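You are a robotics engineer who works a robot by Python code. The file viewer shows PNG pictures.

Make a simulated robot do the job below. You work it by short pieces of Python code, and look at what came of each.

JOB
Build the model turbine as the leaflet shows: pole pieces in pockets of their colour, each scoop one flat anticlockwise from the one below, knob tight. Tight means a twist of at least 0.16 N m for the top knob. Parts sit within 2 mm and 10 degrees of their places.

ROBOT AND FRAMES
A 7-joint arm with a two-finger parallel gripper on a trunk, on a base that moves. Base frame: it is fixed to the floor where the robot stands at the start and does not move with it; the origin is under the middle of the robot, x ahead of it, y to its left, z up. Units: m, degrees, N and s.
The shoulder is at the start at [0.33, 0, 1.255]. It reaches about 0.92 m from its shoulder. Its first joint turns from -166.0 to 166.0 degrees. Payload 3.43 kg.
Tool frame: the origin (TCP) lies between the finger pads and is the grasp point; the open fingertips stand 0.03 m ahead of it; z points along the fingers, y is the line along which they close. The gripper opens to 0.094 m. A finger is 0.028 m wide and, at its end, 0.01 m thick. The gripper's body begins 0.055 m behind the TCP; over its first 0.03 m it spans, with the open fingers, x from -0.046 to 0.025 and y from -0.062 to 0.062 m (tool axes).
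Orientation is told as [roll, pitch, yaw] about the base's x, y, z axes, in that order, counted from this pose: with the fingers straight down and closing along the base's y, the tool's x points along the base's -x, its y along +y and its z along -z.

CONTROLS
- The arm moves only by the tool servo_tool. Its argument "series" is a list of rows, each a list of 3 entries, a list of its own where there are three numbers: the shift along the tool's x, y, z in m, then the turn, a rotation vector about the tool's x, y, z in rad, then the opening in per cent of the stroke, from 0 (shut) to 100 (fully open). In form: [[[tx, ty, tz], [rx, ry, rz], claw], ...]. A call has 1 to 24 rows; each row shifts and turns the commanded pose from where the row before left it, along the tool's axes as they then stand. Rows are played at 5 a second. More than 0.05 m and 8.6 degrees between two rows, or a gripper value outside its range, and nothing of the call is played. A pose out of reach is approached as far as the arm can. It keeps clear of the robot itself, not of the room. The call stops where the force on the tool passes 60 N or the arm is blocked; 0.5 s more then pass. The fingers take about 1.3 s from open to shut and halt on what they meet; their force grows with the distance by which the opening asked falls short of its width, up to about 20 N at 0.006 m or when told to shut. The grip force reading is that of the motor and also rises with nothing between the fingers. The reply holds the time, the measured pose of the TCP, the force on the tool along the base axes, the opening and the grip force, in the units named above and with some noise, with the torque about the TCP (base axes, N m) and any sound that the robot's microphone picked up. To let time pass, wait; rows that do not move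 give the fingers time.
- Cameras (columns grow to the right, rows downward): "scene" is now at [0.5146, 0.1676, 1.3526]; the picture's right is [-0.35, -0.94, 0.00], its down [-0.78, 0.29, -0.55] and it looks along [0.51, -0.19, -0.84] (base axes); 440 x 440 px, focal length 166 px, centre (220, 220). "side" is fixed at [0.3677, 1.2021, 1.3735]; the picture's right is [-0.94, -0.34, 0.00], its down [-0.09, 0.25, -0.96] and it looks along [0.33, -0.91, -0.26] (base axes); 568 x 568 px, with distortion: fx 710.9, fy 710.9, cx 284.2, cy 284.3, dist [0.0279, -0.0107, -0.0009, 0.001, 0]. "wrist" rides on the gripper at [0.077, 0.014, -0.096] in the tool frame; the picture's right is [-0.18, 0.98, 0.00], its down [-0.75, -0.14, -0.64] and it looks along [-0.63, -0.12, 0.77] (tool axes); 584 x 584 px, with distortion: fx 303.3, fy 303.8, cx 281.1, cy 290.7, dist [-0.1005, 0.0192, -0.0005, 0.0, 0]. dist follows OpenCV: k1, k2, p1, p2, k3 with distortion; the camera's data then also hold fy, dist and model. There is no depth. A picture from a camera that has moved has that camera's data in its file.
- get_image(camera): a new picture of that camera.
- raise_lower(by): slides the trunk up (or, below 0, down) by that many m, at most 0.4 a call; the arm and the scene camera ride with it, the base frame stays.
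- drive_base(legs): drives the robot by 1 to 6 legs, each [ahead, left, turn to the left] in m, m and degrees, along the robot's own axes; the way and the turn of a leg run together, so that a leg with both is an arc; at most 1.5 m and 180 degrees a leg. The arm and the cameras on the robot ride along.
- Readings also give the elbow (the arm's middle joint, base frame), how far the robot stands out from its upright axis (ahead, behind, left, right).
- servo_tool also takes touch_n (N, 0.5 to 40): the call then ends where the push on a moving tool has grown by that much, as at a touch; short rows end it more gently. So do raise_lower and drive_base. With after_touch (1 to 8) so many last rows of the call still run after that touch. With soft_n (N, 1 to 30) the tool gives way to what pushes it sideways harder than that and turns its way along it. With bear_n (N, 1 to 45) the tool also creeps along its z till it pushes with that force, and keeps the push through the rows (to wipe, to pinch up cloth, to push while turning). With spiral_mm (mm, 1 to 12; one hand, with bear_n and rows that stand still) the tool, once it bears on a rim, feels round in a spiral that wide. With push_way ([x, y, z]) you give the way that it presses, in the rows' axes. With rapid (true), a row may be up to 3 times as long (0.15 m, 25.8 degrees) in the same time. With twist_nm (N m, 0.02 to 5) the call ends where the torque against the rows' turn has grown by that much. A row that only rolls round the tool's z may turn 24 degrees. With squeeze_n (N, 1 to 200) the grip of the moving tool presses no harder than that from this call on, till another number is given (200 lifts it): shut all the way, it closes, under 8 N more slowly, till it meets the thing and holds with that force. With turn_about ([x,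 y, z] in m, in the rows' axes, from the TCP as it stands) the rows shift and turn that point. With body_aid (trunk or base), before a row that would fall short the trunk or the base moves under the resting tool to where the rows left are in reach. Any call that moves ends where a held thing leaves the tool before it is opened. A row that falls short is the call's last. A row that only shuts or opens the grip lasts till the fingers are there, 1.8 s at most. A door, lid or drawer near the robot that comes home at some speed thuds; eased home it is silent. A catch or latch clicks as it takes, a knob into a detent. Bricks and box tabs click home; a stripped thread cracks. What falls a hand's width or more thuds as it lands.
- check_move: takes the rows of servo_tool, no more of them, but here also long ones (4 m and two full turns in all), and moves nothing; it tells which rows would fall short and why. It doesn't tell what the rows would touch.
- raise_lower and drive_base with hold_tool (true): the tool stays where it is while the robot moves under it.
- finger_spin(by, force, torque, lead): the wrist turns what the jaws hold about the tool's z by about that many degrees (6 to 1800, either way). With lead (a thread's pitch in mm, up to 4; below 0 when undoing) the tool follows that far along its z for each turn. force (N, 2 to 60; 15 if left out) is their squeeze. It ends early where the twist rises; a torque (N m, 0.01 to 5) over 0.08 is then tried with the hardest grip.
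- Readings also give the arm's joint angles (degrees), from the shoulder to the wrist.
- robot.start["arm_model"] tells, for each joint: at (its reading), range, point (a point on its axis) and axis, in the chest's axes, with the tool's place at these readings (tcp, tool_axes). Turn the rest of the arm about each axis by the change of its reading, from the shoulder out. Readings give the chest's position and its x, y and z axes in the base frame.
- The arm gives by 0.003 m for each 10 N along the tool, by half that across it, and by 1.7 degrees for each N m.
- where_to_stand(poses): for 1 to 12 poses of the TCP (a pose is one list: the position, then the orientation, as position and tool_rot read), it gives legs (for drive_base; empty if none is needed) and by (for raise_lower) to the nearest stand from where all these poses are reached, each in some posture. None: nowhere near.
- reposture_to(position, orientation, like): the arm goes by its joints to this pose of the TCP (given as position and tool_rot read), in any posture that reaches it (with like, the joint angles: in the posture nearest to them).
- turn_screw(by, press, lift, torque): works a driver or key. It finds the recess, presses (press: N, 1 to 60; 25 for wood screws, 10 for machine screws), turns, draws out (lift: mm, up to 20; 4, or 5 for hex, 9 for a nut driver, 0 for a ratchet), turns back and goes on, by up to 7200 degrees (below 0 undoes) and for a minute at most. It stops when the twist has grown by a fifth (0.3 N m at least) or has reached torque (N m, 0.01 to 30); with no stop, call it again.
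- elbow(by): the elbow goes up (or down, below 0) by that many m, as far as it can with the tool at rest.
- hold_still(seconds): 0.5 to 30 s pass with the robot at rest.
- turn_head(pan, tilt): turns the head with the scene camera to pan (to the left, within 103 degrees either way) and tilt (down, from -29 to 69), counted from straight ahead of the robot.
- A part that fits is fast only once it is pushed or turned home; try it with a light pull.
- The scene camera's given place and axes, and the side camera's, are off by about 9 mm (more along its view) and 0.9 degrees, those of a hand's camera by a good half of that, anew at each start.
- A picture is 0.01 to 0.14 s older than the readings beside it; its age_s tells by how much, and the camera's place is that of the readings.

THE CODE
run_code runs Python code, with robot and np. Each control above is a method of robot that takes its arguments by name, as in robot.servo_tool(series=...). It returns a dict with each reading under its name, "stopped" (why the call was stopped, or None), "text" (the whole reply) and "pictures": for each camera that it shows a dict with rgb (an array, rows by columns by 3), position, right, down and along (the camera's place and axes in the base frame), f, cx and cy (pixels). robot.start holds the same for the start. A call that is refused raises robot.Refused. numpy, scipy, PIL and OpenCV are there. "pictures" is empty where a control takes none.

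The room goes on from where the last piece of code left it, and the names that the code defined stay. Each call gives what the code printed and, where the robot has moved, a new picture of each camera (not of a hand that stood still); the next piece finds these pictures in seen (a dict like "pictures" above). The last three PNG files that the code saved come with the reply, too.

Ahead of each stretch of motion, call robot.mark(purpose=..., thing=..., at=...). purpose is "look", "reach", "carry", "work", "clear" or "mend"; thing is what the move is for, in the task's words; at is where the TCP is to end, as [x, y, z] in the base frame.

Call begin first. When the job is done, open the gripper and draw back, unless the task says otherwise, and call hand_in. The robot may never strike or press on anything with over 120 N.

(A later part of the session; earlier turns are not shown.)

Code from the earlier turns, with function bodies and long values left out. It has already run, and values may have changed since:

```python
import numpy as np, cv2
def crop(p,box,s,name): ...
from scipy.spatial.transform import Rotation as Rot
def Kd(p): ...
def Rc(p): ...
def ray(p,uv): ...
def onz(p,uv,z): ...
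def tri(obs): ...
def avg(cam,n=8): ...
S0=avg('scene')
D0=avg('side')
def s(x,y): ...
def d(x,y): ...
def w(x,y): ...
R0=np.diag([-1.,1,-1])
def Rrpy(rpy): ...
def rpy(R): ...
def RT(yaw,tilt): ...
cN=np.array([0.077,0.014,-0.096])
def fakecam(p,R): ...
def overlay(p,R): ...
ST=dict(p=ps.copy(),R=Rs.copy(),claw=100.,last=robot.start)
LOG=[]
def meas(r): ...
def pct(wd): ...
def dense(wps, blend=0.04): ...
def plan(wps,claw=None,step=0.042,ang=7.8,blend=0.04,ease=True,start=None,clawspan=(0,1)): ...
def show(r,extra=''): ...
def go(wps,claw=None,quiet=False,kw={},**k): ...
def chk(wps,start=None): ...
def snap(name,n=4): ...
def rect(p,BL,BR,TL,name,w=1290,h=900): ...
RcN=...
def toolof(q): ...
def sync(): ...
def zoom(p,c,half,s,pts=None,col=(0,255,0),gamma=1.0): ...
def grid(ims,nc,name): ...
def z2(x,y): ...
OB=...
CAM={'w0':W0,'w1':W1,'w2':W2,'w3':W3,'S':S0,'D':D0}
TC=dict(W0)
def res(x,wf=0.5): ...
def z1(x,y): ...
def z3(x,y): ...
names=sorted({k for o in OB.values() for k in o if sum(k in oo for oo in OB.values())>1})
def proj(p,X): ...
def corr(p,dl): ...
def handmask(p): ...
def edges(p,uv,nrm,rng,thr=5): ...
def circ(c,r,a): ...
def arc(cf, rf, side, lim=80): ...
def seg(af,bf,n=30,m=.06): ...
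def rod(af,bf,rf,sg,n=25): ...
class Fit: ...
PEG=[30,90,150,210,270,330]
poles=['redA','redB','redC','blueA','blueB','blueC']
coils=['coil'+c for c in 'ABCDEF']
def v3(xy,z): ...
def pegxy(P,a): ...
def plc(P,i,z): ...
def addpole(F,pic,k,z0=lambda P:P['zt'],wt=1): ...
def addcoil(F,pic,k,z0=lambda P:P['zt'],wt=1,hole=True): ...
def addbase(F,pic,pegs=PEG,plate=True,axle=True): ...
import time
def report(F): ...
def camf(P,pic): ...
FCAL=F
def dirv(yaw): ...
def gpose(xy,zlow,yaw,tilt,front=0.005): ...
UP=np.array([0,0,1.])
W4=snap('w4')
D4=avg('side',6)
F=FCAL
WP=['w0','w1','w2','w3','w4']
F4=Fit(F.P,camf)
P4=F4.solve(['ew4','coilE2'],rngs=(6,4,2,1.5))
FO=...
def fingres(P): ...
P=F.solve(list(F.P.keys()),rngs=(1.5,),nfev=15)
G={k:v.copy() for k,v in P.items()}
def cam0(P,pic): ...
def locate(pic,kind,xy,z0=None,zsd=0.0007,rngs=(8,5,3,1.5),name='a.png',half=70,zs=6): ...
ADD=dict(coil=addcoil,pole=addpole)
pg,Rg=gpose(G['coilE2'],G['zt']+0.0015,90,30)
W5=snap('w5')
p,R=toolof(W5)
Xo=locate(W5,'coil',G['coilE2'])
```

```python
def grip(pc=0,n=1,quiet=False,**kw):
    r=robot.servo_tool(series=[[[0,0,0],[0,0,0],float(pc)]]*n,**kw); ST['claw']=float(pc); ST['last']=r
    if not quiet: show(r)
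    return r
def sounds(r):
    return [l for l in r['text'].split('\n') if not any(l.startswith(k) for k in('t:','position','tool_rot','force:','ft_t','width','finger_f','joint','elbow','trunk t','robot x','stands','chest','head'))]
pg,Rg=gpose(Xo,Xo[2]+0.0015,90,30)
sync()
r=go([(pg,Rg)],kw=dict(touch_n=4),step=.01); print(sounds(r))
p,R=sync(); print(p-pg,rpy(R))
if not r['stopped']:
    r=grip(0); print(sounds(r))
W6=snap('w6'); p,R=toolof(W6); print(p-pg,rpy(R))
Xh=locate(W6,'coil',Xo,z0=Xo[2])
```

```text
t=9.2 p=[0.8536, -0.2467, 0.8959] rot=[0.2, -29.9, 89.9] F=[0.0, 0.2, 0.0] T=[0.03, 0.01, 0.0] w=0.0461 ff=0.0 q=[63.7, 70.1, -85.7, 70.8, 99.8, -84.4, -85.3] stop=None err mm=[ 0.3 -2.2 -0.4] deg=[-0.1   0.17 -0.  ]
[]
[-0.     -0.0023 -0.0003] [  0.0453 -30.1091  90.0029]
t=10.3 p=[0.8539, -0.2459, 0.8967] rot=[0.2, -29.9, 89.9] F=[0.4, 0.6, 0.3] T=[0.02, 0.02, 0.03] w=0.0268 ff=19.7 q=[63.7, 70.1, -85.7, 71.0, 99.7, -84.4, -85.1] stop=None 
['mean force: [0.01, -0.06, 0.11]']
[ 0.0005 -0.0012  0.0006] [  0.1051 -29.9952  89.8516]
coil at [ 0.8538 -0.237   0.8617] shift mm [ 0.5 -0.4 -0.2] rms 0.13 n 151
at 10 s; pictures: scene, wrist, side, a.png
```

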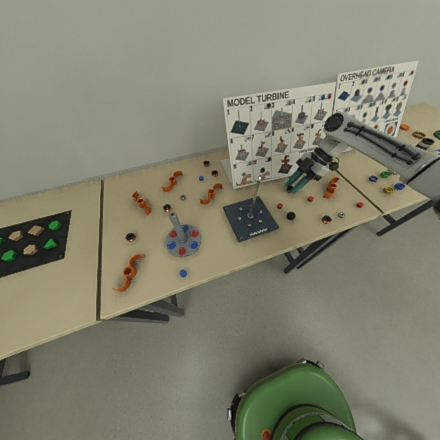

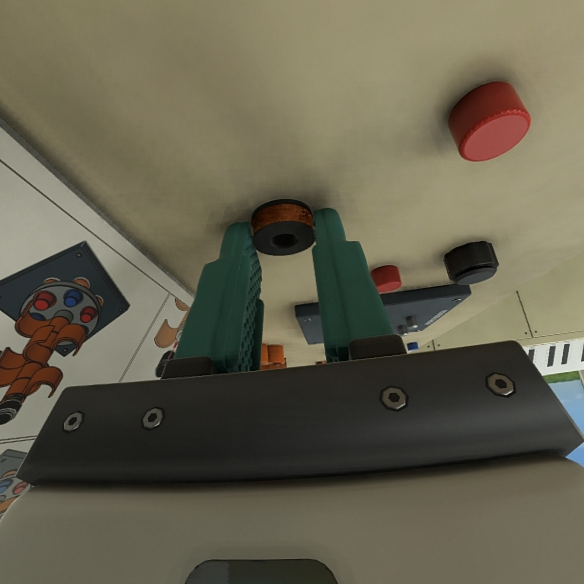

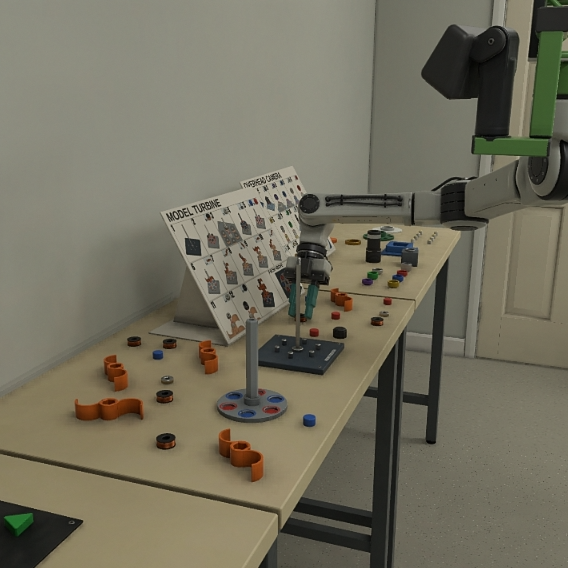

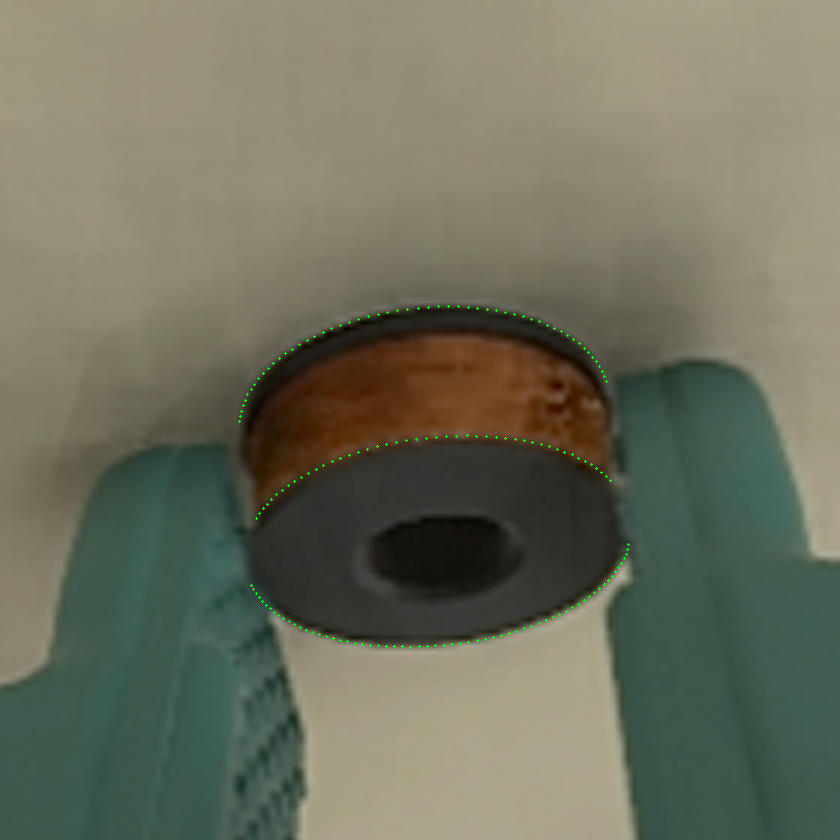

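```python
def inhand(pic,X):
    p,R=toolof(pic); return R.T@(X-p),R.T@UP
H,Hup=inhand(W6,Xh); print(H,Hup)
def tpose(X,yaw,tilt,H): 
    R=RT(yaw,tilt); return np.array(X)-R@H,R
# keep the commanded pose summed from the rows, to learn the arm's following error
CMD=[*toolof(W6)]
_servo=robot.servo_tool
def servo(series,**kw):
    r=_servo(series=series,**kw)
    for t,rv,c in series: CMD[0]=CMD[0]+CMD[1]@np.array(t); CMD[1]=CMD[1]@Rot.from_rotvec(rv).as_matrix()
    return r
def go(wps,claw=None,quiet=False,kw={},still=0,**k):
    rows,end,c1=plan(wps,claw,**k); rows+=[[[0,0,0],[0,0,0],c1]]*still
    for ch in np.array_split(np.arange(len(rows)),int(np.ceil(len(rows)/24))):
        r=servo([rows[i] for i in ch],**kw)
        if r['stopped']: break
    ST['last']=r; ST['claw']=c1
    p,R=toolof(robot.get_image(camera='wrist')['pictures']['wrist'])
    if r['stopped']: ST['p'],ST['R']=p,R; CMD[:]=[p.copy(),R.copy()]
    else: ST['p'],ST['R']=end
    if not quiet:
        show(r); print('   to target mm',np.round((p-end[0])*1e3,1),'deg',np.round(np.degrees(Rot.from_matrix(R@end[1].T).as_rotvec()),2),'| to cmd',np.round((p-CMD[0])*1e3,1),np.round(np.degrees(Rot.from_matrix(R@CMD[1].T).as_rotvec()),2),sounds(r))
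    return r
def usecmd(): ST['p'],ST['R']=CMD[0].copy(),CMD[1].copy()
Xt=v3(pegxy(G,330),G['zpeg']+0.005)
ph,Rh=tpose(Xt,90,30,H)
robot.mark(purpose='carry',thing='coil',at=(ph-0.0155*UP).tolist())
usecmd(); p0=ST['p'].copy()
r=go([(np.r_[p0[:2],ph[2]+.012],Rh),(ph+[0,-.02,.012],Rh),(ph,Rh)],still=2,blend=.025)
W7=snap('w7')
def basefit(pic,pegs,extra=None,rngs=(5,3,1.5),zax=(.90,.95),psd=.002):
    P=dict(G);P['e']=np.zeros(6);Fq=Fit(P,cam0); addbase(Fq,pic,pegs=pegs,axle=False)
    for sg in(1,-1): Fq.add(pic,rod(lambda P:v3(P['ax'],zax[0]),lambda P:v3(P['ax'],zax[1]),lambda P:P['rax'],sg),.7,'axle')
    if extra: extra(Fq)
    Fq.extra=lambda P:P['e']/np.r_[[psd]*3,[.0015]*3]*.5
    P=Fq.solve(['e'],rngs=rngs); cT=cam0(P,pic); cR=corr(pic,G['w'])
    # map: model point -> where it is in this picture's reported frame
    f=lambda X:(np.array(X)-cT['position'])@cT['_R']@cR['_R'].T+cR['position']
    print('base fit e',np.round(P['e']*np.r_[[1e3]*3,[57.3]*3],2),'rms %.2f n %d'%(Fq.rms,Fq.n))
    return f,Fq
fm,Fq=basefit(W7,[270,210,150,90])
p,R=toolof(W7); Xh2=locate(W7,'coil',p+R@H,z0=(p+R@H)[2],rngs=(3,1.5),name='b.png')
print('peg',fm(v3(pegxy(G,330),G['zpeg'])),'coil',Xh2)
grid([zoom(W7,(330,230),170,3,Fq.pts(W7),gamma=.7)],1,'a.png')
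```

```text
[ 0.0101 -0.      0.0349] [-0.4999  0.0016 -0.8661]
t=12.2 p=[0.8228, -0.0553, 0.9225] rot=[0.2, -29.9, 89.9] F=[-0.1, -0.6, -0.4] T=[-0.03, -0.01, -0.02] w=0.0268 ff=19.6 q=[65.1, 69.3, -92.6, 105.4, 92.8, -74.0, -52.4] stop=None 
   to target mm [-0.6  1.4 -0.7] deg [-0.    0.15 -0.02] | to cmd [-0.6  1.4 -0.7] [-0.    0.15 -0.02] ['mean force: [0.06, 0.24, -0.55]']
base fit e [ 0.9   0.45 -0.84 -0.05 -0.05  0.  ] rms 0.20 n 195
coil at [ 0.8229 -0.046   0.8868] shift mm [-0.  -0.1  0. ] rms 0.12 n 132
peg [ 0.8244 -0.0469  0.8816] coil [ 0.8229 -0.046   0.8868]
at 12 s; pictures: scene, wrist, side, b.png, a.png
```

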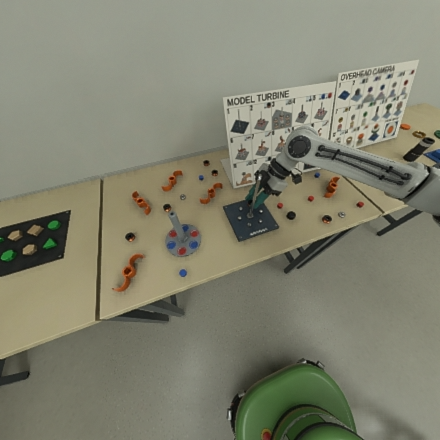

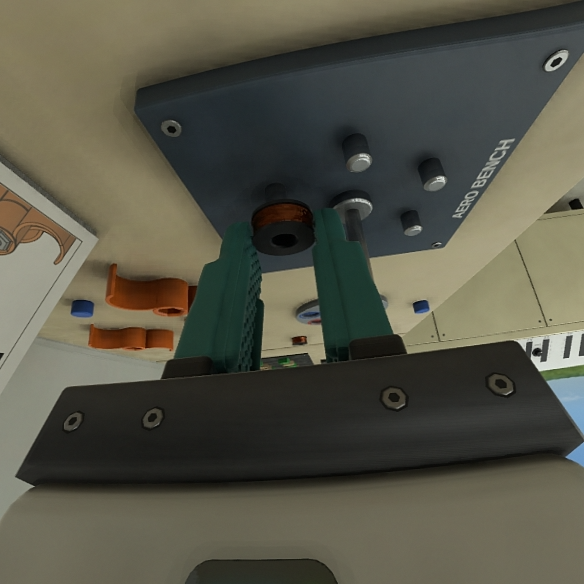

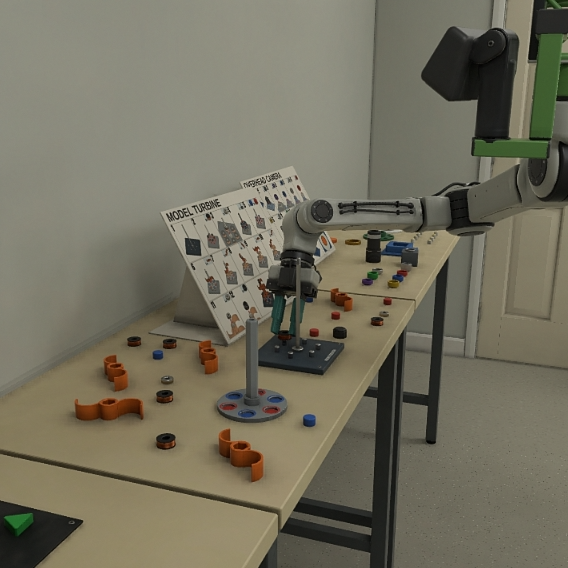

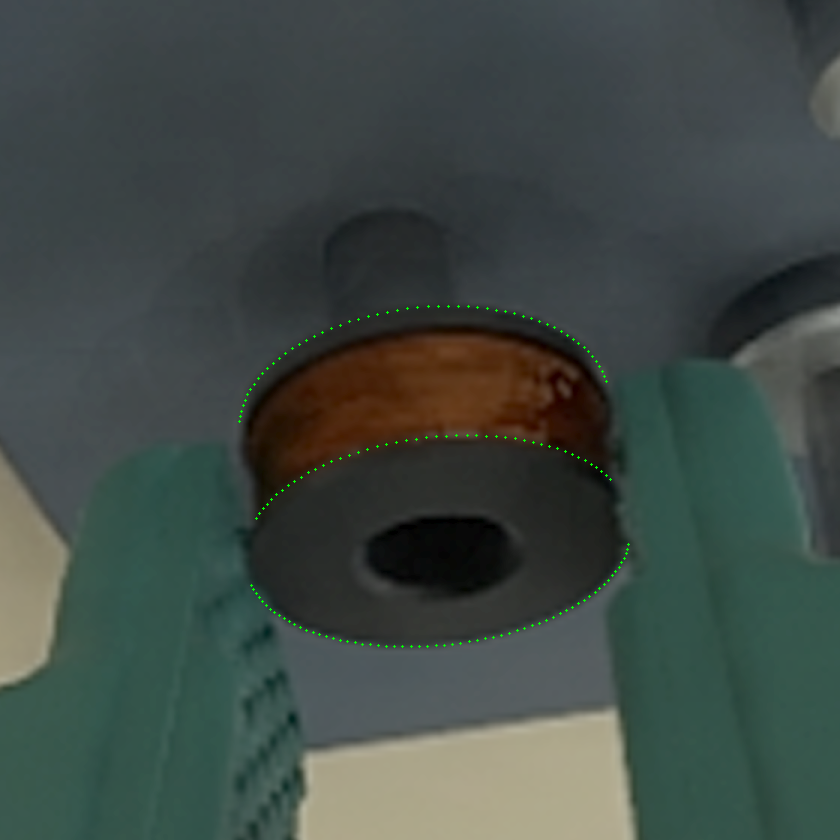

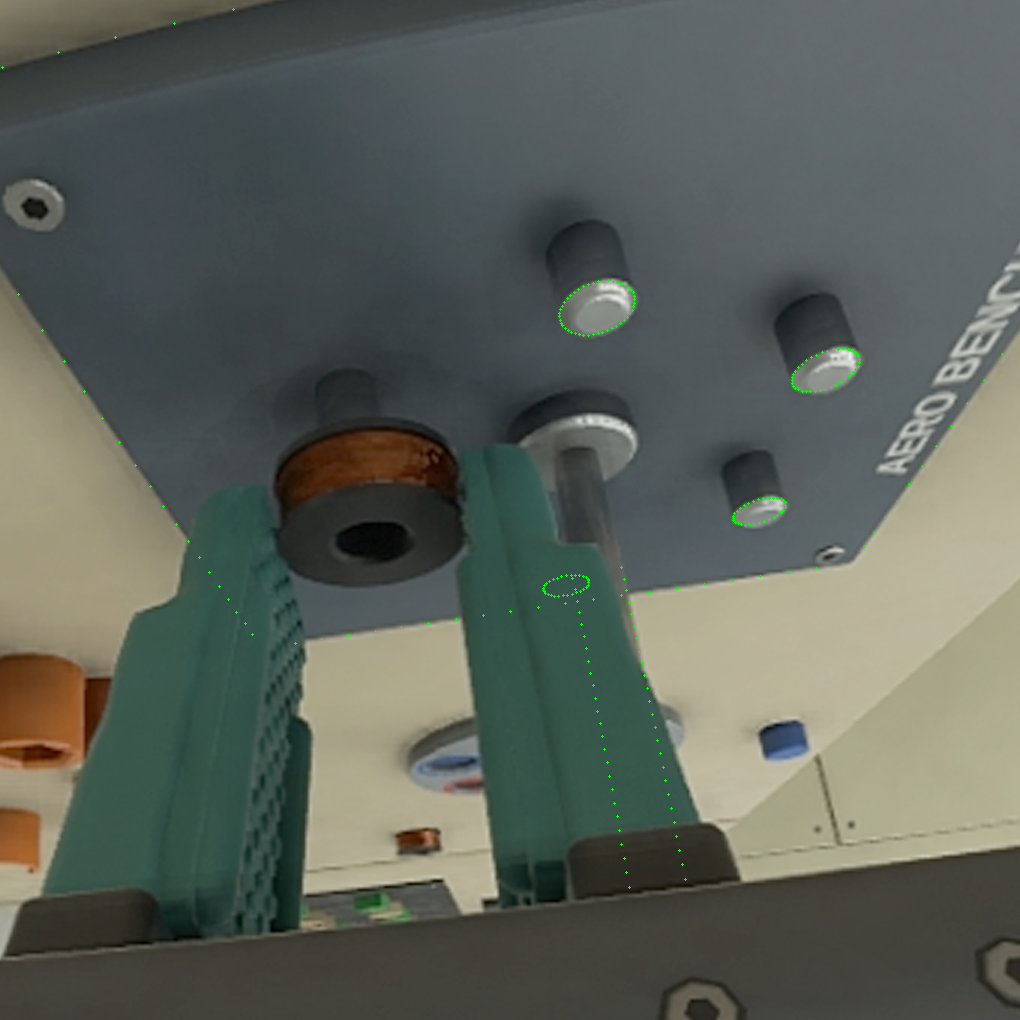

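```python
def rel(dp,**k):
    usecmd(); return go([(ST['p']+np.array(dp),ST['R'])],**k)
dxy=fm(v3(pegxy(G,330),G['zpeg']))-Xh2
r=rel([dxy[0],dxy[1],-0.003],still=1)
W8=snap('w8',2)
fm,Fq=basefit(W8,[270,210,150])
p,R=toolof(W8); print('peg-coil',(fm(v3(pegxy(G,330),G['zpeg']))-(p+R@H))*1e3, 'moved',(p-toolof(W7)[0])*1e3)
```

```text
t=12.8 p=[0.826, -0.0557, 0.9197] rot=[0.2, -29.9, 89.9] F=[-0.2, 0.3, 0.3] T=[0.01, -0.01, 0.0] w=0.0268 ff=20.1 q=[64.9, 69.1, -92.7, 104.6, 92.7, -73.9, -53.1] stop=None 
   to target mm [-0.3  0.6 -1.2] deg [ 0.06  0.07 -0.08] | to cmd [-0.3  0.6 -1.2] [ 0.06  0.07 -0.08] []
base fit e [ 0.52  0.81 -0.74 -0.02  0.01 -0.  ] rms 0.16 n 196
peg-coil [-0.7145  0.5378 -1.8585] moved [ 1.8886 -1.6658 -3.5528]
at 13 s; pictures: scene, wrist, side
```

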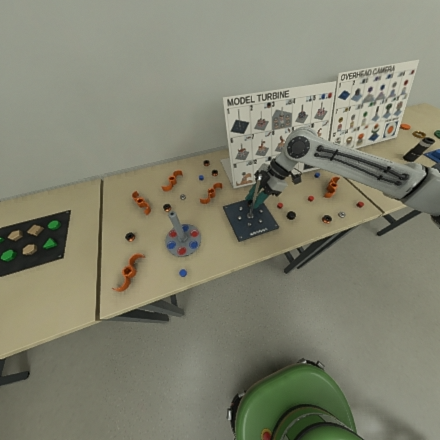

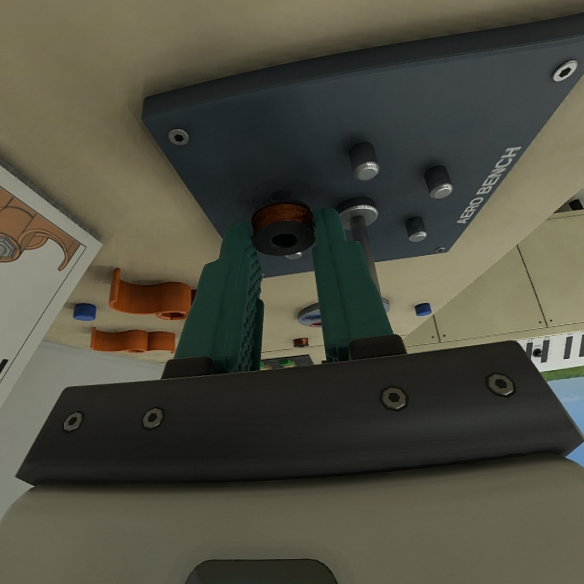

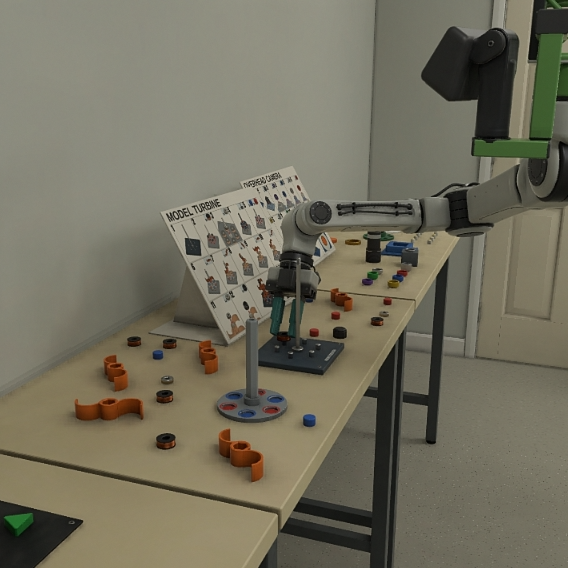

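```python
usecmd(); p0=ST['p'].copy(); pA=toolof(W8)[0]
r=go([(p0+[-.0006,.0004,-.001],ST['R']),(p0+[-.0006,.0004,-.0135],ST['R'])],step=.003,blend=.001,kw=dict(touch_n=4))
W9=snap('w9',2); p,R=toolof(W9); print('moved',(p-pA)*1e3)
fm,Fq=basefit(W9,[270,210,150])
Xh2=locate(W9,'coil',p+R@H,z0=(p+R@H)[2],rngs=(3,1.5),name='b.png')
print('seat-coil',(fm(v3(pegxy(G,330),G['zpl']))-Xh2)*1e3)
```

```text
t=14.8 p=[0.825, -0.0562, 0.9062] rot=[0.0, -30.0, 89.9] F=[-0.7, 0.8, 1.4] T=[0.03, -0.03, -0.01] w=0.0268 ff=19.9 q=[64.9, 68.0, -93.4, 103.8, 91.8, -73.5, -53.9] stop=stopped in row 6: the force on the tool changed by as much as was asked; the commanded pose now lies on the row's line, as far along as the tool got 
   to target mm [-0.4 -1.5  1.6] deg [ 0.08  0.   -0.01] | to cmd [0. 0. 0.] [0. 0. 0.] ["stopped in row 6: the force on the tool changed by as much as was asked; the commanded pose now lies on the row's line, as far along as the tool got"]
moved [ -0.6968  -1.6682 -10.6485]
base fit e [ 0.53  0.26  0.56 -0.01 -0.04  0.04] rms 0.21 n 185
coil at [ 0.8242 -0.0494  0.8727] shift mm [ 0.  -0.2  0.1] rms 0.12 n 121
seat-coil [-0.2116  1.357  -0.9468]
at 15 s; pictures: scene, wrist, side, b.png
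```

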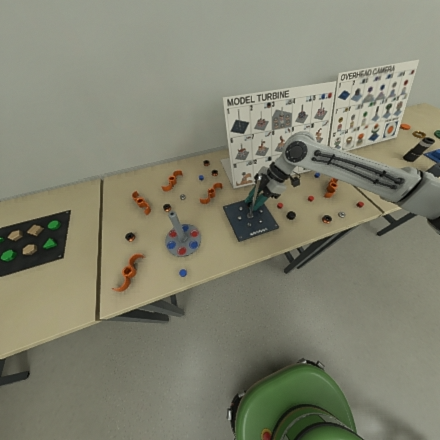

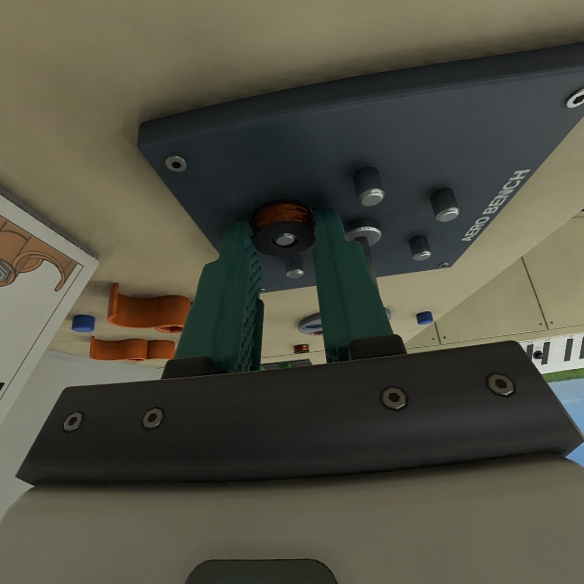

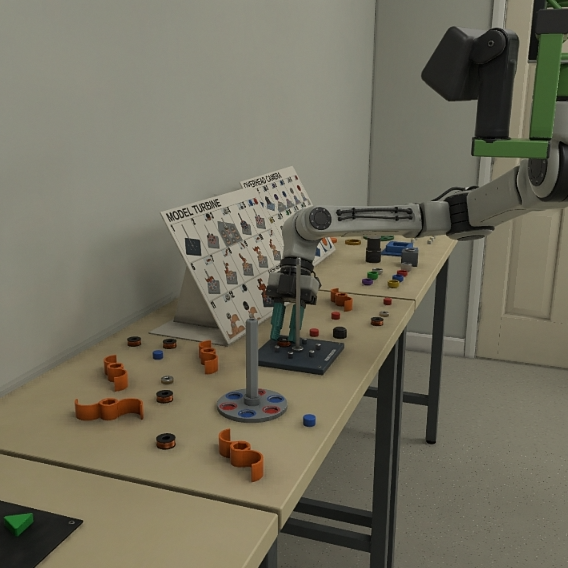

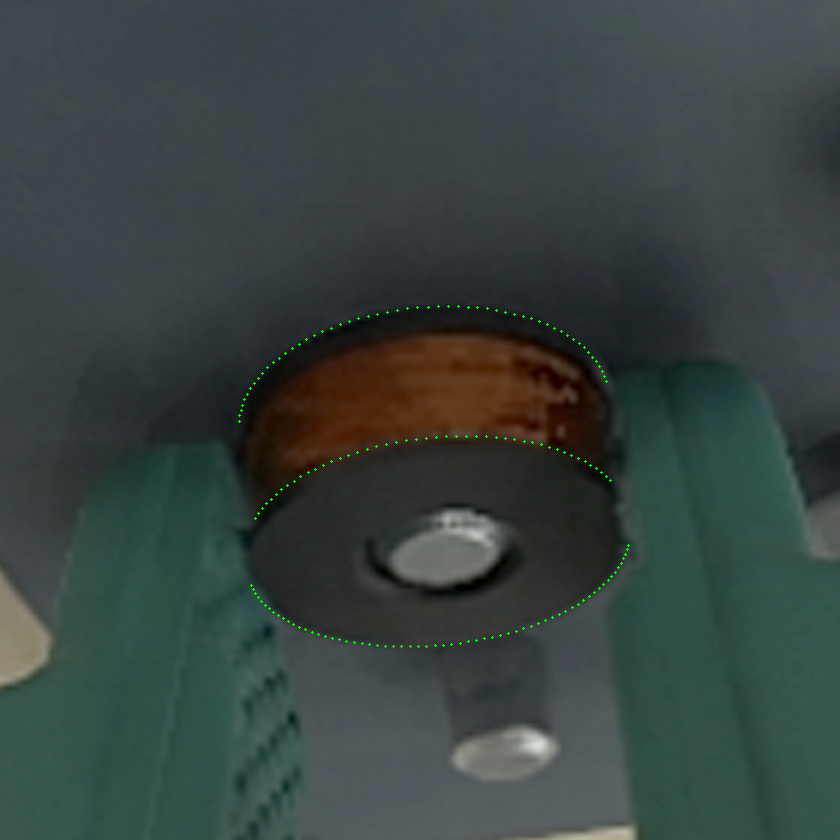

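```python
robot.mark(purpose='work',thing='coil',at=CMD[0].tolist())
pA=toolof(W9)[0]
r=rel([0,0,-.003],step=.0015,still=2,ease=False)
Wp=snap('wp',2); fm,Fq=basefit(Wp,[270,210,150]); p,R=toolof(Wp); print('moved',(p-pA)*1e3)
Xh2=locate(Wp,'coil',p+R@H,z0=(p+R@H)[2],rngs=(3,1.5),name=None)
print('seat-coil',(fm(v3(pegxy(G,330),G['zpl']))-Xh2)*1e3)
r=rel([0,0,.0045],step=.0025,still=2,ease=False)
Wq=snap('wq',2); fm,Fq=basefit(Wq,[270,210,150]); p,R=toolof(Wq); print('moved',(p-pA)*1e3)
Xh2=locate(Wq,'coil',p+R@H,z0=(p+R@H)[2],rngs=(3,1.5),name=None)
print('seat-coil',(fm(v3(pegxy(G,330),G['zpl']))-Xh2)*1e3)
grid([zoom(q,(284,228),45,6,gamma=.6) for q in(W9,Wp,Wq)],3,'a.png')
```

```text
t=15.7 p=[0.8251, -0.0562, 0.9062] rot=[0.0, -30.0, 89.9] F=[-2.7, -0.7, 8.8] T=[0.07, 0.09, 0.0] w=0.0268 ff=19.8 q=[64.9, 67.9, -93.3, 103.6, 91.9, -73.6, -54.0] stop=None 
   to target mm [ 0.  -0.1  3. ] deg [0.05 0.04 0.02] | to cmd [ 0.  -0.1  3. ] [0.05 0.04 0.02] ['mean force: [-2.44, -0.79, 9.1]']
base fit e [ 0.48  0.27  0.61 -0.01 -0.03  0.05] rms 0.24 n 188
moved [ 0.0229 -0.0576 -0.0149]
coil at [ 0.8242 -0.0495  0.8727] shift mm [ 0.  -0.2  0.1] rms 0.13 n 117
seat-coil [-0.2595  1.3745 -0.9588]
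t=16.8 p=[0.8239, -0.056, 0.908] rot=[0.1, -30.0, 89.9] F=[0.0, 0.3, 0.2] T=[0.01, -0.03, -0.01] w=0.0268 ff=20.1 q=[65.0, 68.0, -93.3, 104.1, 91.7, -73.6, -53.7] stop=None 
   to target mm [-0.6  1.5 -1. ] deg [-0.11  0.16 -0.06] | to cmd [-0.6  1.5 -1. ] [-0.11  0.16 -0.06] ['mean force: [-0.16, -0.33, 0.04]']
base fit e [ 0.39  0.16 -0.49 -0.03 -0.01 -0.04] rms 0.25 n 184
moved [-0.5997  1.4969  0.535 ]
coil at [ 0.8236 -0.0478  0.8731] shift mm [0. 0. 0.] rms 0.12 n 117
seat-coil [ 0.4603  0.7433 -1.7028]
at 17 s; pictures: scene, wrist, side, a.png
```

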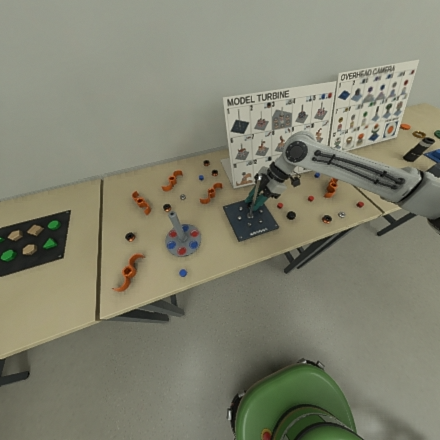

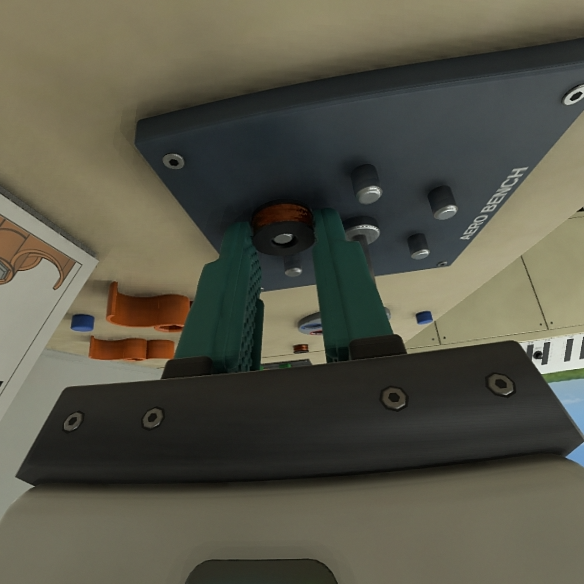

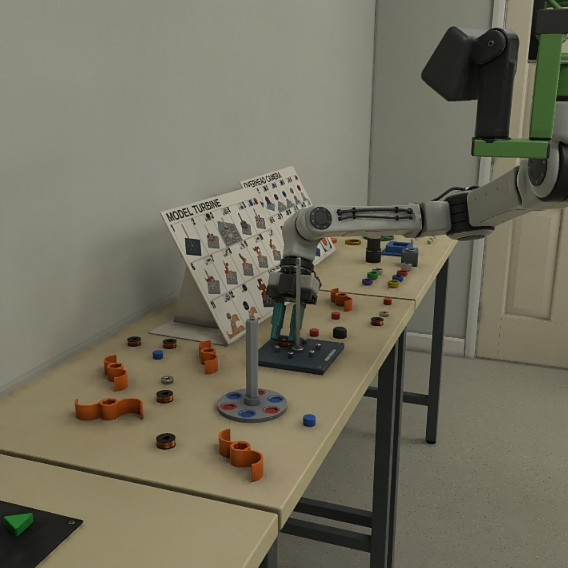

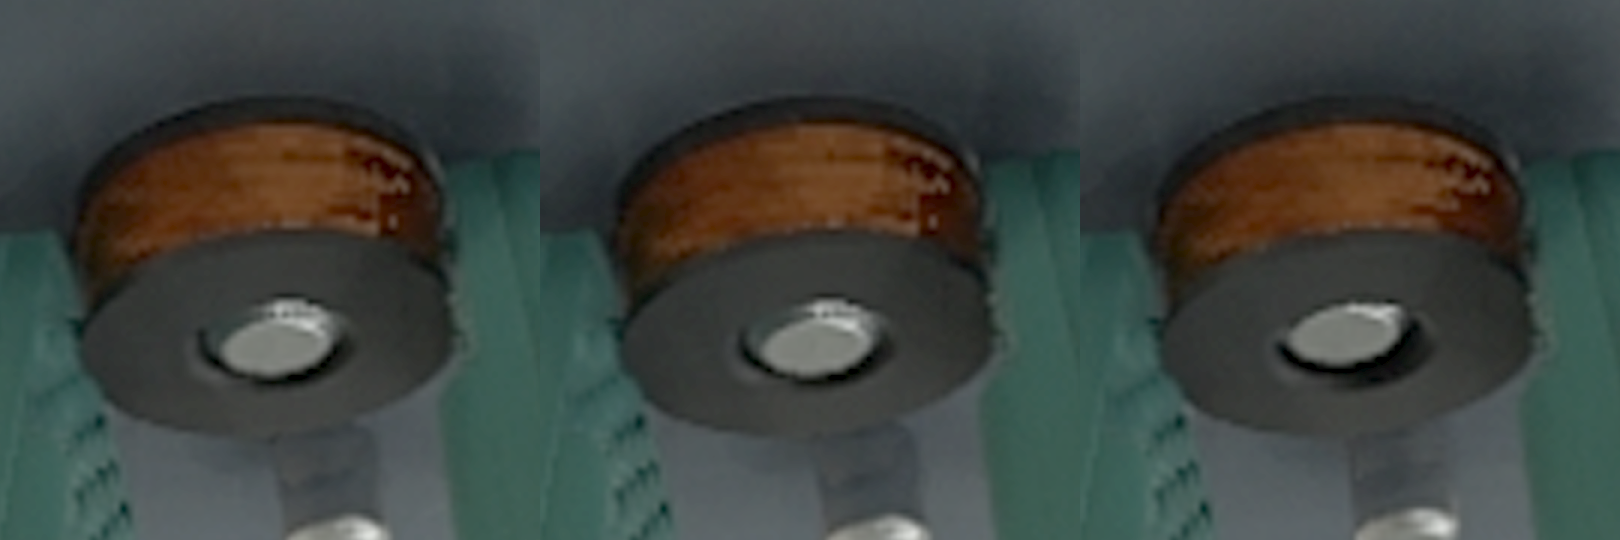

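```python
AM=robot.start['arm_model'];qa=np.array(AM['at']);PT=np.array(AM['point']);AX=np.array(AM['axis']);AX/=np.linalg.norm(AX,axis=1)[:,None]
RNG=np.array(AM['range']);TA=np.array(AM['tool_axes']).T;TCP0=np.array(AM['tcp'])
u_,s_,v_=np.linalg.svd(TA);TA=u_@v_
def fk(q,chest):
    R=np.eye(3);t=np.zeros(3);ps_=[];ax=[]
    for i in range(7):
        ps_.append(R@PT[i]+t+chest);ax.append(R@AX[i])
        Ri=Rot.from_rotvec(AX[i]*np.radians(q[i]-qa[i])).as_matrix()
        t=t+R@(PT[i]-Ri@PT[i]);R=R@Ri
    return R@TCP0+t+chest,R@TA,np.array(ps_),np.array(ax)
def ik(q,p,R,chest,Wt=np.ones(7),it=12):
    q=np.array(q,float)
    for _ in range(it):
        pp,RR,ps_,ax=fk(q,chest); e=np.r_[p-pp,Rot.from_matrix(R@RR.T).as_rotvec()]
        if np.abs(e).max()<1e-5: break
        J=np.r_[np.cross(ax,pp-ps_).T,ax.T]; Wi=np.diag(1/Wt)
        q+=np.degrees(Wi@J.T@np.linalg.solve(J@Wi@J.T+1e-5*np.eye(6),e))
    return q,np.abs(e[:3]).max()
LG=[(robot.start)]+[l[1] for l in LOG]+[ST['last']]
for a,b in zip(LG[:-1],LG[1:]):
    ch=np.array(b['chest position']);q=np.array(a['joint angles']);pa,Ra,_,_=fk(q,ch);pb,Rb,pts_,_=fk(b['joint angles'],ch)
    D_,mix=dense([(pa,Ra),(pb,Rb)])
    for p_,R_ in D_: q,e=ik(q,p_,R_,ch)
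    print(np.round((pb-b['position'])*1e3,1),'elbow',b['elbow'],'pred',fk(q,ch)[2][3].round(3),'wrist',pts_[5].round(3),ch[2])
print(np.linalg.norm(PT[3]-PT[1]),np.linalg.norm(PT[5]-PT[3]),ST['last']['trunk travel left (down, up)'])
usecmd()
for nm,xy,yaw,tl in [('C',G['coilC'],-20,35),('C',G['coilC'],-35,35),('C',G['coilC'],0,35),('D',G['coilD'],-45,35),('D',G['coilD'],-70,35),('p30',pegxy(G,30),-90,30),('A',G['coilA'],-30,35),('B',G['coilB'],-60,35)]:
    print(nm,yaw,end=': ');chk([(ST['p']+[-.1,0,.2],RT(0,30)),gpose(xy,G['zt']+.0015,yaw,tl)])
```

```text
[ 1.4 -0.7  1.4] elbow [0.3027, -0.3661, 1.3283] pred [ 0.318 -0.372  1.289] wrist [ 0.63  -0.312  1.421] 1.2526
[-0.1 -0.7 -0.8] elbow [0.3741, -0.3697, 1.2254] pred [ 0.377 -0.369  1.224] wrist [ 0.713 -0.321  1.279] 1.2554
[-0.9  0.6 -0.6] elbow [0.4133, -0.3512, 1.1632] pred [ 0.414 -0.352  1.167] wrist [ 0.757 -0.379  1.168] 1.2546
[0.2 1.3 0.1] elbow [0.4579, -0.3256, 1.1373] pred [ 0.459 -0.328  1.135] wrist [ 0.801 -0.328  1.096] 1.2567
[0.8 0.2 0. ] elbow [0.5097, -0.3038, 1.1409] pred [ 0.512 -0.306  1.145] wrist [ 0.849 -0.348  1.093] 1.2567
[-0.   0.2 -0.1] elbow [0.519, -0.2973, 1.1323] pred [ 0.519 -0.298  1.134] wrist [ 0.854 -0.349  1.073] 1.2567
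[ 0.6 -0.3  0.8] elbow [0.5102, -0.2956, 1.1161] pred [ 0.508 -0.293  1.106] wrist [ 0.825 -0.159  1.086] 1.2542
0.37292504608835275 0.3436128490030604 [-0.45, 0.16]
C -20: would fall short: row 1 (row 1: joint 4, 6 at its end (1 is at the shoulder); short by 0.04 m and 16.0 degrees; another posture of the arm reaches the last pose; with body_aid the robot looks for a place from which the rows are in reach)
C -35: would fall short: row 1, 2 (row 1: joint 4, 6 at its end (1 is at the shoulder); short by 0.04 m and 16.0 degrees; the last pose is in reach with the trunk moved by -0.05 m; with body_aid the robot looks for a place from which the rows are in reach)
C 0: would fall short: row 1 (row 1: joint 4, 6 at its end (1 is at the shoulder); short by 0.04 m and 16.0 degrees; another posture of the arm reaches the last pose; with body_aid the robot looks for a place from which the rows are in reach)
D -45: would fall short: row 1 (row 1: joint 4, 6 at its end (1 is at the shoulder); short by 0.04 m and 16.0 degrees; another posture of the arm reaches the last pose; with body_aid the robot looks for a place from which the rows are in reach)
D -70: would fall short: row 1 (row 1: joint 4, 6 at its end (1 is at the shoulder); short by 0.04 m and 16.0 degrees; another posture of the arm reaches the last pose; with body_aid the robot looks for a place from which the rows are in reach)
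p30 -90: would fall short: row 1, 2 (row 1: joint 4, 6 at its end (1 is at the shoulder); short by 0.04 m and 16.0 degrees; another posture of the arm reaches the last pose; with body_aid the robot looks for a place from which the rows are in reach)
A -30: would fall short: row 1, 2 (row 1: joint 4, 6 at its end (1 is at the shoulder); short by 0.04 m and 16.0 degrees; another posture of the arm reaches the last pose; with body_aid the robot looks for a place from which the rows are in reach)
B -60: would fall short: row 1, 2 (row 1: joint 4, 6 at its end (1 is at the shoulder); short by 0.04 m and 16.0 degrees; another posture of the arm reaches the last pose; with body_aid the robot looks for a place from which the rows are in reach)
at 17 s; pictures: scene, wrist, side
```

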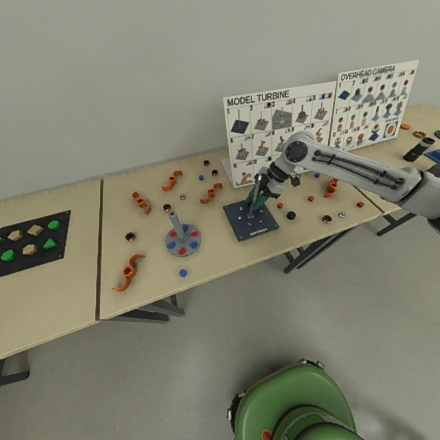

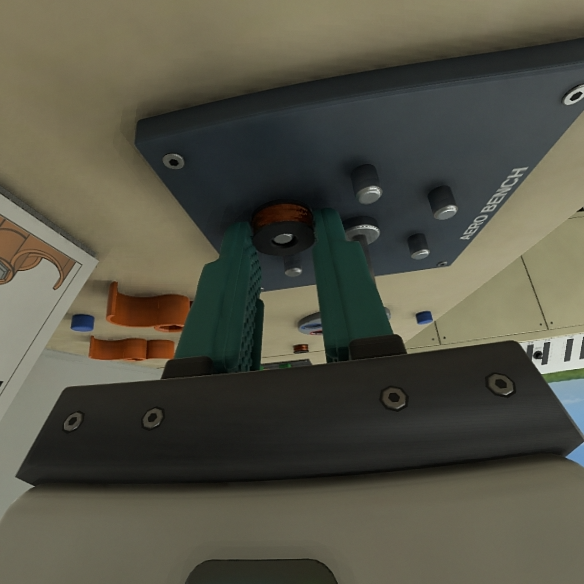

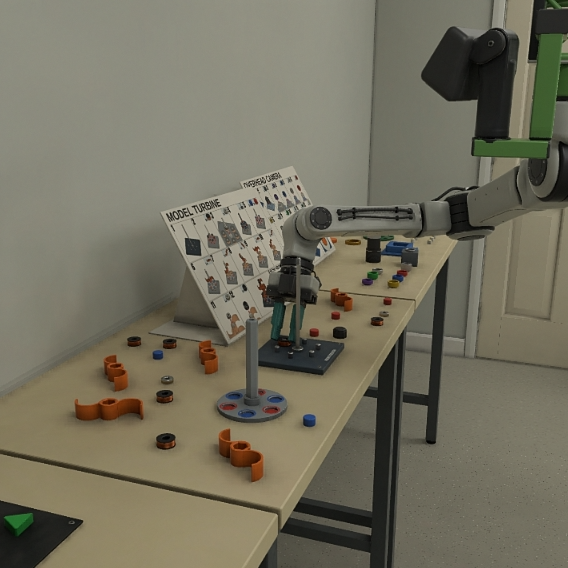

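```python
cS=corr(S0,G['S']);cD=corr(D0,G['D'])
CC={c:(camf(G,CAM[c])) for c in CAM}
M2={k:tri([(CC[c],o[k]) for c,o in OB.items() if k in o])[0] for k in names}
for k in ['lfBL','lfBR','lfTL','tube','axtop','knob','washA','washB','scA','scB','scC','scD','scE']: print(k,M2[k])
tipsS=dict(scA=((178,785),(52,914)),scB=((143,525),(188,618)),scC=((328,455),(250,510)),scD=((488,505),(402,556)),scE=((957,474),(897,548)))
SCY={}
for k,(a,b) in tipsS.items():
    A=onz(cS,s(*a),G['zt']+.02);B=onz(cS,s(*b),G['zt']+.02);SCY[k]=np.degrees(np.arctan2(*(A-B)[[1,0]]));print(k,SCY[k],np.linalg.norm(A-B))
print('table edge',onz(cS,s(600,835),G['zt']),onz(cS,s(100,995),G['zt']),'back',onz(cS,s(250,425),G['zt']))
KX=[np.array([[0,-a[2],a[1]],[a[2],0,-a[0]],[-a[1],a[0],0]]) for a in AX];KX2=[k@k for k in KX];I3=np.eye(3)
def fk(q,chest):
    R=I3;t=np.array(chest,float);ps_=np.empty((7,3));ax=np.empty((7,3));th=np.radians(np.asarray(q)-qa);sn=np.sin(th);cs=1-np.cos(th)
    for i in range(7):
        ps_[i]=R@PT[i]+t;ax[i]=R@AX[i];R2=R@(I3+sn[i]*KX[i]+cs[i]*KX2[i]);t=ps_[i]-R2@PT[i];R=R2
    return R@TCP0+t,R@TA,ps_,ax
def ik(q,p,R,chest,it=3):
    q=np.array(q,float)
    for n in range(it+1):
        pp,RR,ps_,ax=fk(q,chest);E=R@RR.T;e=np.r_[p-pp,.5*(E[2,1]-E[1,2]),.5*(E[0,2]-E[2,0]),.5*(E[1,0]-E[0,1])]
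        if np.abs(e).max()<4e-4 or n==it: break
        dd=pp-ps_;J=np.empty((6,7));J[0]=ax[:,1]*dd[:,2]-ax[:,2]*dd[:,1];J[1]=ax[:,2]*dd[:,0]-ax[:,0]*dd[:,2];J[2]=ax[:,0]*dd[:,1]-ax[:,1]*dd[:,0];J[3:]=ax.T
        q+=np.degrees(J.T@np.linalg.solve(J@J.T+2e-4*np.eye(6),e))
    return q,np.abs(e[:3]).max(),ps_
def RT(yaw,tilt):
    c,s_=np.cos(np.radians(yaw)),np.sin(np.radians(yaw));a,b=np.cos(np.radians(tilt)),np.sin(np.radians(tilt))
    return np.array([[c,-s_,0],[s_,c,0],[0,0,1]])@np.array([[a,0,-b],[0,1,0],[b,0,a]])@R0
def boxpts(xr,yr,zr,st):
    g=[np.linspace(a,b,max(2,int(np.ceil(abs(b-a)/st))+1)) for a,b in(xr,yr,zr)]
    X=np.stack(np.meshgrid(*g,indexing='ij'),-1).reshape(-1,3)
    on=np.zeros(len(X),bool)
    for i in range(3): on|=(X[:,i]==g[i][0])|(X[:,i]==g[i][-1])
    return X[on]
def handpts(wd,st=1.):
    L=[]
    for sg in(1,-1):
        L+=[boxpts((-.014,.014),(sg*wd/2,sg*(wd/2+.0105)),(.011,.03),.007*st),boxpts((-.014,.014),(sg*wd/2,sg*(wd/2+.018)),(-.055,.011),.009*st)]
    nf=sum(len(l) for l in L)
    L+=[boxpts((-.026,.026),(-.063,.063),(-.115,-.055),.012*st),boxpts((-.047,-.026),(-.02,.02),(-.11,-.066),.011*st)]
    X=np.vstack(L);S_=np.c_[X,np.zeros(len(X))]
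    cc=cN+RcN@G['w'][:3]*0-.012*RcN[:,2]
    sp=[[*cc,.021],[.058,.01,-.122,.012],[.075,.012,-.135,.012],[.05,.01,-.145,.01],[0,0,-.135,.042],[0,0,-.165,.04],[0,0,-.205,.052]]
    return np.vstack([S_,sp])
def scoopcyl(xy,ang,z0):
    L=[(xy[0],xy[1],.015,z0,z0+.025)];u=dirv(ang)[:2];v=dirv(ang+90)[:2]
    for sg in(1,-1):
        for a in np.radians(np.linspace(15,180,8)):
            c=np.array(xy[:2])+sg*(u*(.036-.022*np.cos(a))+v*.02*np.sin(a)); L.append((c[0],c[1],.005,z0,z0+.025))
    return L
zt=float(G['zt']);zpl=float(G['zpl']);AXY=G['ax'].copy()
OBS={k:[(*G[k],.010,zt,zt+.0126)] for k in poles}
OBS.update({k:[(*G[k],.014,zt,zt+.012)] for k in coils if k!='coilE'})
OBS.update({k:[(*M2[k][:2],.011,zt,zt+.007)] for k in('washA','washB')});OBS['knob']=[(*M2['knob'][:2],.016,zt,zt+.02)]
OBS.update({k:scoopcyl(M2[k],SCY[k],zt) for k in SCY})
OBS['axle']=[(*AXY,.004,zpl,1.058),(*AXY,.011,zpl,zpl+.006)];OBS['pegs']=[(*pegxy(G,a),.005,zpl,zpl+.0115) for a in PEG]
OBS['rotor']=[(*M2['tube'][:2],.011,zt,1.013),(*M2['tube'][:2],.06,zt,zt+.01),(*M2['tube'][:2],.014,zt,zt+.025)]
LB,LR,LT=M2['lfBL'],M2['lfBR'],M2['lfTL'];lu=(LR-LB)/np.linalg.norm(LR-LB);lv=(LT-LB)-lu*np.dot(LT-LB,lu);lh=np.linalg.norm(lv);lv/=lh;ln=np.cross(lu,lv);ln*=np.sign(ln[2]);lb=np.cross(UP,lu)
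def envd(X,skip=(),detail=False):
    C=[(k,c) for k,v in OBS.items() if k not in skip for c in v];A=np.array([c for k,c in C])
    lo,hi=X[:,:3].min(0)-.12,X[:,:3].max(0)+.12;nr=(A[:,0]>lo[0])&(A[:,0]<hi[0])&(A[:,1]>lo[1])&(A[:,1]<hi[1])&(A[:,4]>lo[2]);A=A[nr]
    dr=np.hypot(X[:,None,0]-A[:,0],X[:,None,1]-A[:,1])-A[:,2];dz=np.maximum(X[:,None,2]-A[:,4],A[:,3]-X[:,None,2])
    dc=np.hypot(np.maximum(dr,0),np.maximum(dz,0))+np.minimum(np.maximum(dr,dz),0)
    q=np.c_[np.abs(X[:,:2]-AXY)-.075,X[:,2]-zpl];dp=np.linalg.norm(np.maximum(q,0),axis=1)+np.minimum(q.max(1),0)
    Y=X[:,:3]-LB;q=np.c_[Y@ln,-Y@lu,Y@lv-lh,Y@lb-.16];dl=np.linalg.norm(np.maximum(q,0),axis=1)+np.minimum(q.max(1),0)
    Dd=np.c_[dc,dp,dl,X[:,2]-zt,1.22-X[:,0]]-X[:,3:4]
    if not detail: return Dd.min()
    nm=[k for (k,c),n in zip(C,nr) if n]+['plate','leaflet','table','wall'];i,j=np.unravel_index(Dd.argmin(),Dd.shape);return Dd.min(),nm[j],i
from scipy.interpolate import BSpline
from scipy.optimize import minimize
def bspl(CP,n):
    k=min(3,len(CP)-1);t=np.r_[[0]*k,np.linspace(0,1,len(CP)-k+1),[1]*k];return BSpline(t,np.array(CP),k)(np.linspace(0,1,n))
def armpts(ps_):
    t=np.linspace(0,1,12)[:,None];a=ps_[3]*(1-t)+ps_[5]*t;b=ps_[1]*(1-t[4:])+ps_[3]*t[4:]
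    return np.vstack([np.c_[a,.055-.02*np.minimum(t*1.6,1)],np.c_[b,np.full(len(b),.06)]])
def evalpath(Q,HP,q0,chest,skip=(),detail=False,clear=.016):
    q=np.array(q0,float);pen=0;out=[]
    ds=np.minimum(np.linalg.norm(Q[:,:3]-Q[0,:3],axis=1),np.linalg.norm(Q[:,:3]-Q[-1,:3],axis=1))
    for x,dd in zip(Q,ds):
        R=RT(x[3],x[4]);q,e,ps_=ik(q,x[:3],R,chest);X=np.c_[HP[:,:3]@R.T+x[:3],HP[:,3]]
        lim=np.minimum(q-RNG[:,0],RNG[:,1]-q)
        if detail: out.append((envd(X,skip,True),envd(armpts(ps_),skip,True),lim.min(),lim.argmin()+1,e,ps_[3].copy(),q.copy()));continue
        pen+=(max(0,min(clear,.001+.3*dd)-envd(X,skip))/.004)**2+(max(0,.03-envd(armpts(ps_),skip))/.01)**2+((np.maximum(0,7-lim)/5)**2).sum()+(max(0,e-.001)/.003)**2
    return out if detail else pen/len(Q)
def x5(p,R):
    e=rpy(R);return np.r_[p,e[2],-e[1]]
def describe(Q,HP,q0,chest,skip=()):
    o=evalpath(Q,HP,q0,chest,skip,True);n=len(o)
    ds=np.minimum(np.linalg.norm(Q[:,:3]-Q[0,:3],axis=1),np.linalg.norm(Q[:,:3]-Q[-1,:3],axis=1))
    mid=[a[0] for a,d_ in zip(o,ds) if d_>.03] or [o[n//2][0]]
    f=lambda t:f"{t[0]*1e3:.0f}mm {t[1]}"
    jl=min(o,key=lambda a:a[2])
    print(f" len {np.linalg.norm(np.diff(Q[:,:3],axis=0),axis=1).sum():.2f} hand: all {f(min(a[0] for a in o))}, mid {f(min(mid))}, end {f(o[-1][0])}; arm {f(min(a[1] for a in o))}; limit {jl[2]:.0f} (j{jl[3]}); ikerr {max(a[4] for a in o)*1e3:.1f}; end q {o[-1][6].round(0)} elbow {o[-1][5].round(2)}")
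    return o[-1][6]
def route(a,b,wd,held=None,skip=(),da=UP,db=UP,q0=None,chest=None,fixtilt=False,inits=None,maxfev=350,clear=.016):
    a=np.array(a,float);b=np.array(b,float);q0=ST['last']['joint angles'] if q0 is None else q0;chest=np.array(ST['last']['chest position']) if chest is None else chest
    HP=handpts(wd,1.6);HPf=handpts(wd,.8)
    if held is not None: HP=np.vstack([HP,held]);HPf=np.vstack([HPf,held])
    sc=np.array([.03,.03,.03,20,0 if fixtilt else 8])
    def cps(z):
        v1=a+(b-a)/3+z[2:7]*sc;v2=a+2*(b-a)/3+z[7:12]*sc
        return [a,a+np.r_[np.array(da)*(.02+.01*abs(z[0])),0,0],v1,v2,b+np.r_[np.array(db)*(.015+.01*abs(z[1])),0,0],b]
    def cost(z):
        Q=bspl(cps(z),26);dq=np.diff(Q,axis=0);Ln=np.sqrt((dq[:,:3]**2).sum(1)+(np.radians(dq[:,3:])**2).sum(1)*.15**2).sum()
        return Ln+.6*np.sqrt((np.diff(Q[:,:3],2,axis=0)**2).sum())+.5*evalpath(Q,HP,q0,chest,skip,clear=clear)
    Z=[]
    for dx,dz in (inits or [(0,.8),(0,2),(0,4),(0,7),(-2,1.5),(-4,2),(-6,3),(2,2)]):
        for dy in(0,): Z.append(np.r_[dz*.5,dz*.5,dx,dy,dz,0,0,dx,dy,dz,0,0])
    cs=[cost(z) for z in Z];z=Z[int(np.argmin(cs))];c=min(cs)
    rs=np.random.RandomState(0);sg=.5
    for i in range(maxfev):
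        zz=z+sg*rs.randn(12)*(rs.rand(12)<.5);cc=cost(zz)
        if cc<c: z,c=zz,cc;sg=min(sg*1.4,1.5)
        else: sg=max(sg*.94,.06)
    Q=bspl(cps(z),120);print('cost %.3f'%c,'ctrl',np.round(cps(z),3)[1:5].tolist());qe=describe(Q[::3] if False else bspl(cps(z),50),HPf,q0,chest,skip)
    return Q,qe
def G5(xy,zlow,yaw,tilt,front=.005): return np.r_[gpose(xy,zlow,yaw,tilt,front)[0],yaw,tilt]
def up5(x,h): return np.array(x)+[0,0,h,0,0]
OBS['c330']=[(*pegxy(G,330),.014,zpl,zpl+.012)]
t0=time.time();a=x5(*CMD);Q1,qe=route(a,up5(G5(G['coilF'],zt+.0015,75,35),.02),.04,maxfev=200);print(time.time()-t0)
```

```text
lfBL [ 0.9364 -0.0249  0.8655]
lfBR [ 0.912  -0.4457  0.8647]
lfTL [ 1.0856 -0.0374  1.1259]
tube [0.7846 0.2144 1.0122]
axtop [ 0.7881 -0.0272  1.056 ]
knob [ 0.74   -0.1612  0.8784]
washA [0.9639 0.1751 0.8683]
washB [ 0.6843 -0.3391  0.8671]
scA [0.7304 0.3852 0.8876]
scB [0.9805 0.3298 0.8879]
scC [1.0583 0.1947 0.8857]
scD [0.9348 0.0671 0.8869]
scE [ 0.7985 -0.385   0.8874]
scA -54.78178400950426 0.11120982552309522
scB 12.493569058711666 0.13090307397469186
scC -60.84969526381914 0.10282173078052441
scD -71.41345301711185 0.10322224613969005
scE -63.84408612175596 0.13427113906973193
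table edge [0.6226 0.0505 0.8606] [0.6409 0.4092 0.8606] back [1.1813 0.2207 0.8606]
cost 0.289 ctrl [[0.824, -0.058, 0.929, 89.994, 30.08], [0.774, -0.132, 0.928, 85.48, 32.989], [0.738, -0.203, 0.931, 79.814, 33.905], [0.683, -0.285, 0.93, 75.0, 35.0]]
 len 0.28 hand: all 3mm axle, mid 11mm pegs, end 12mm coilF; arm 103mm axle; limit 35 (j6); ikerr 0.0; end q [ 99.  68. -93. 105. 101. -80. -71.] elbow [ 0.31 -0.35  1.12]
9.637967824935913
at 17 s; pictures: none, as the robot has not moved
```

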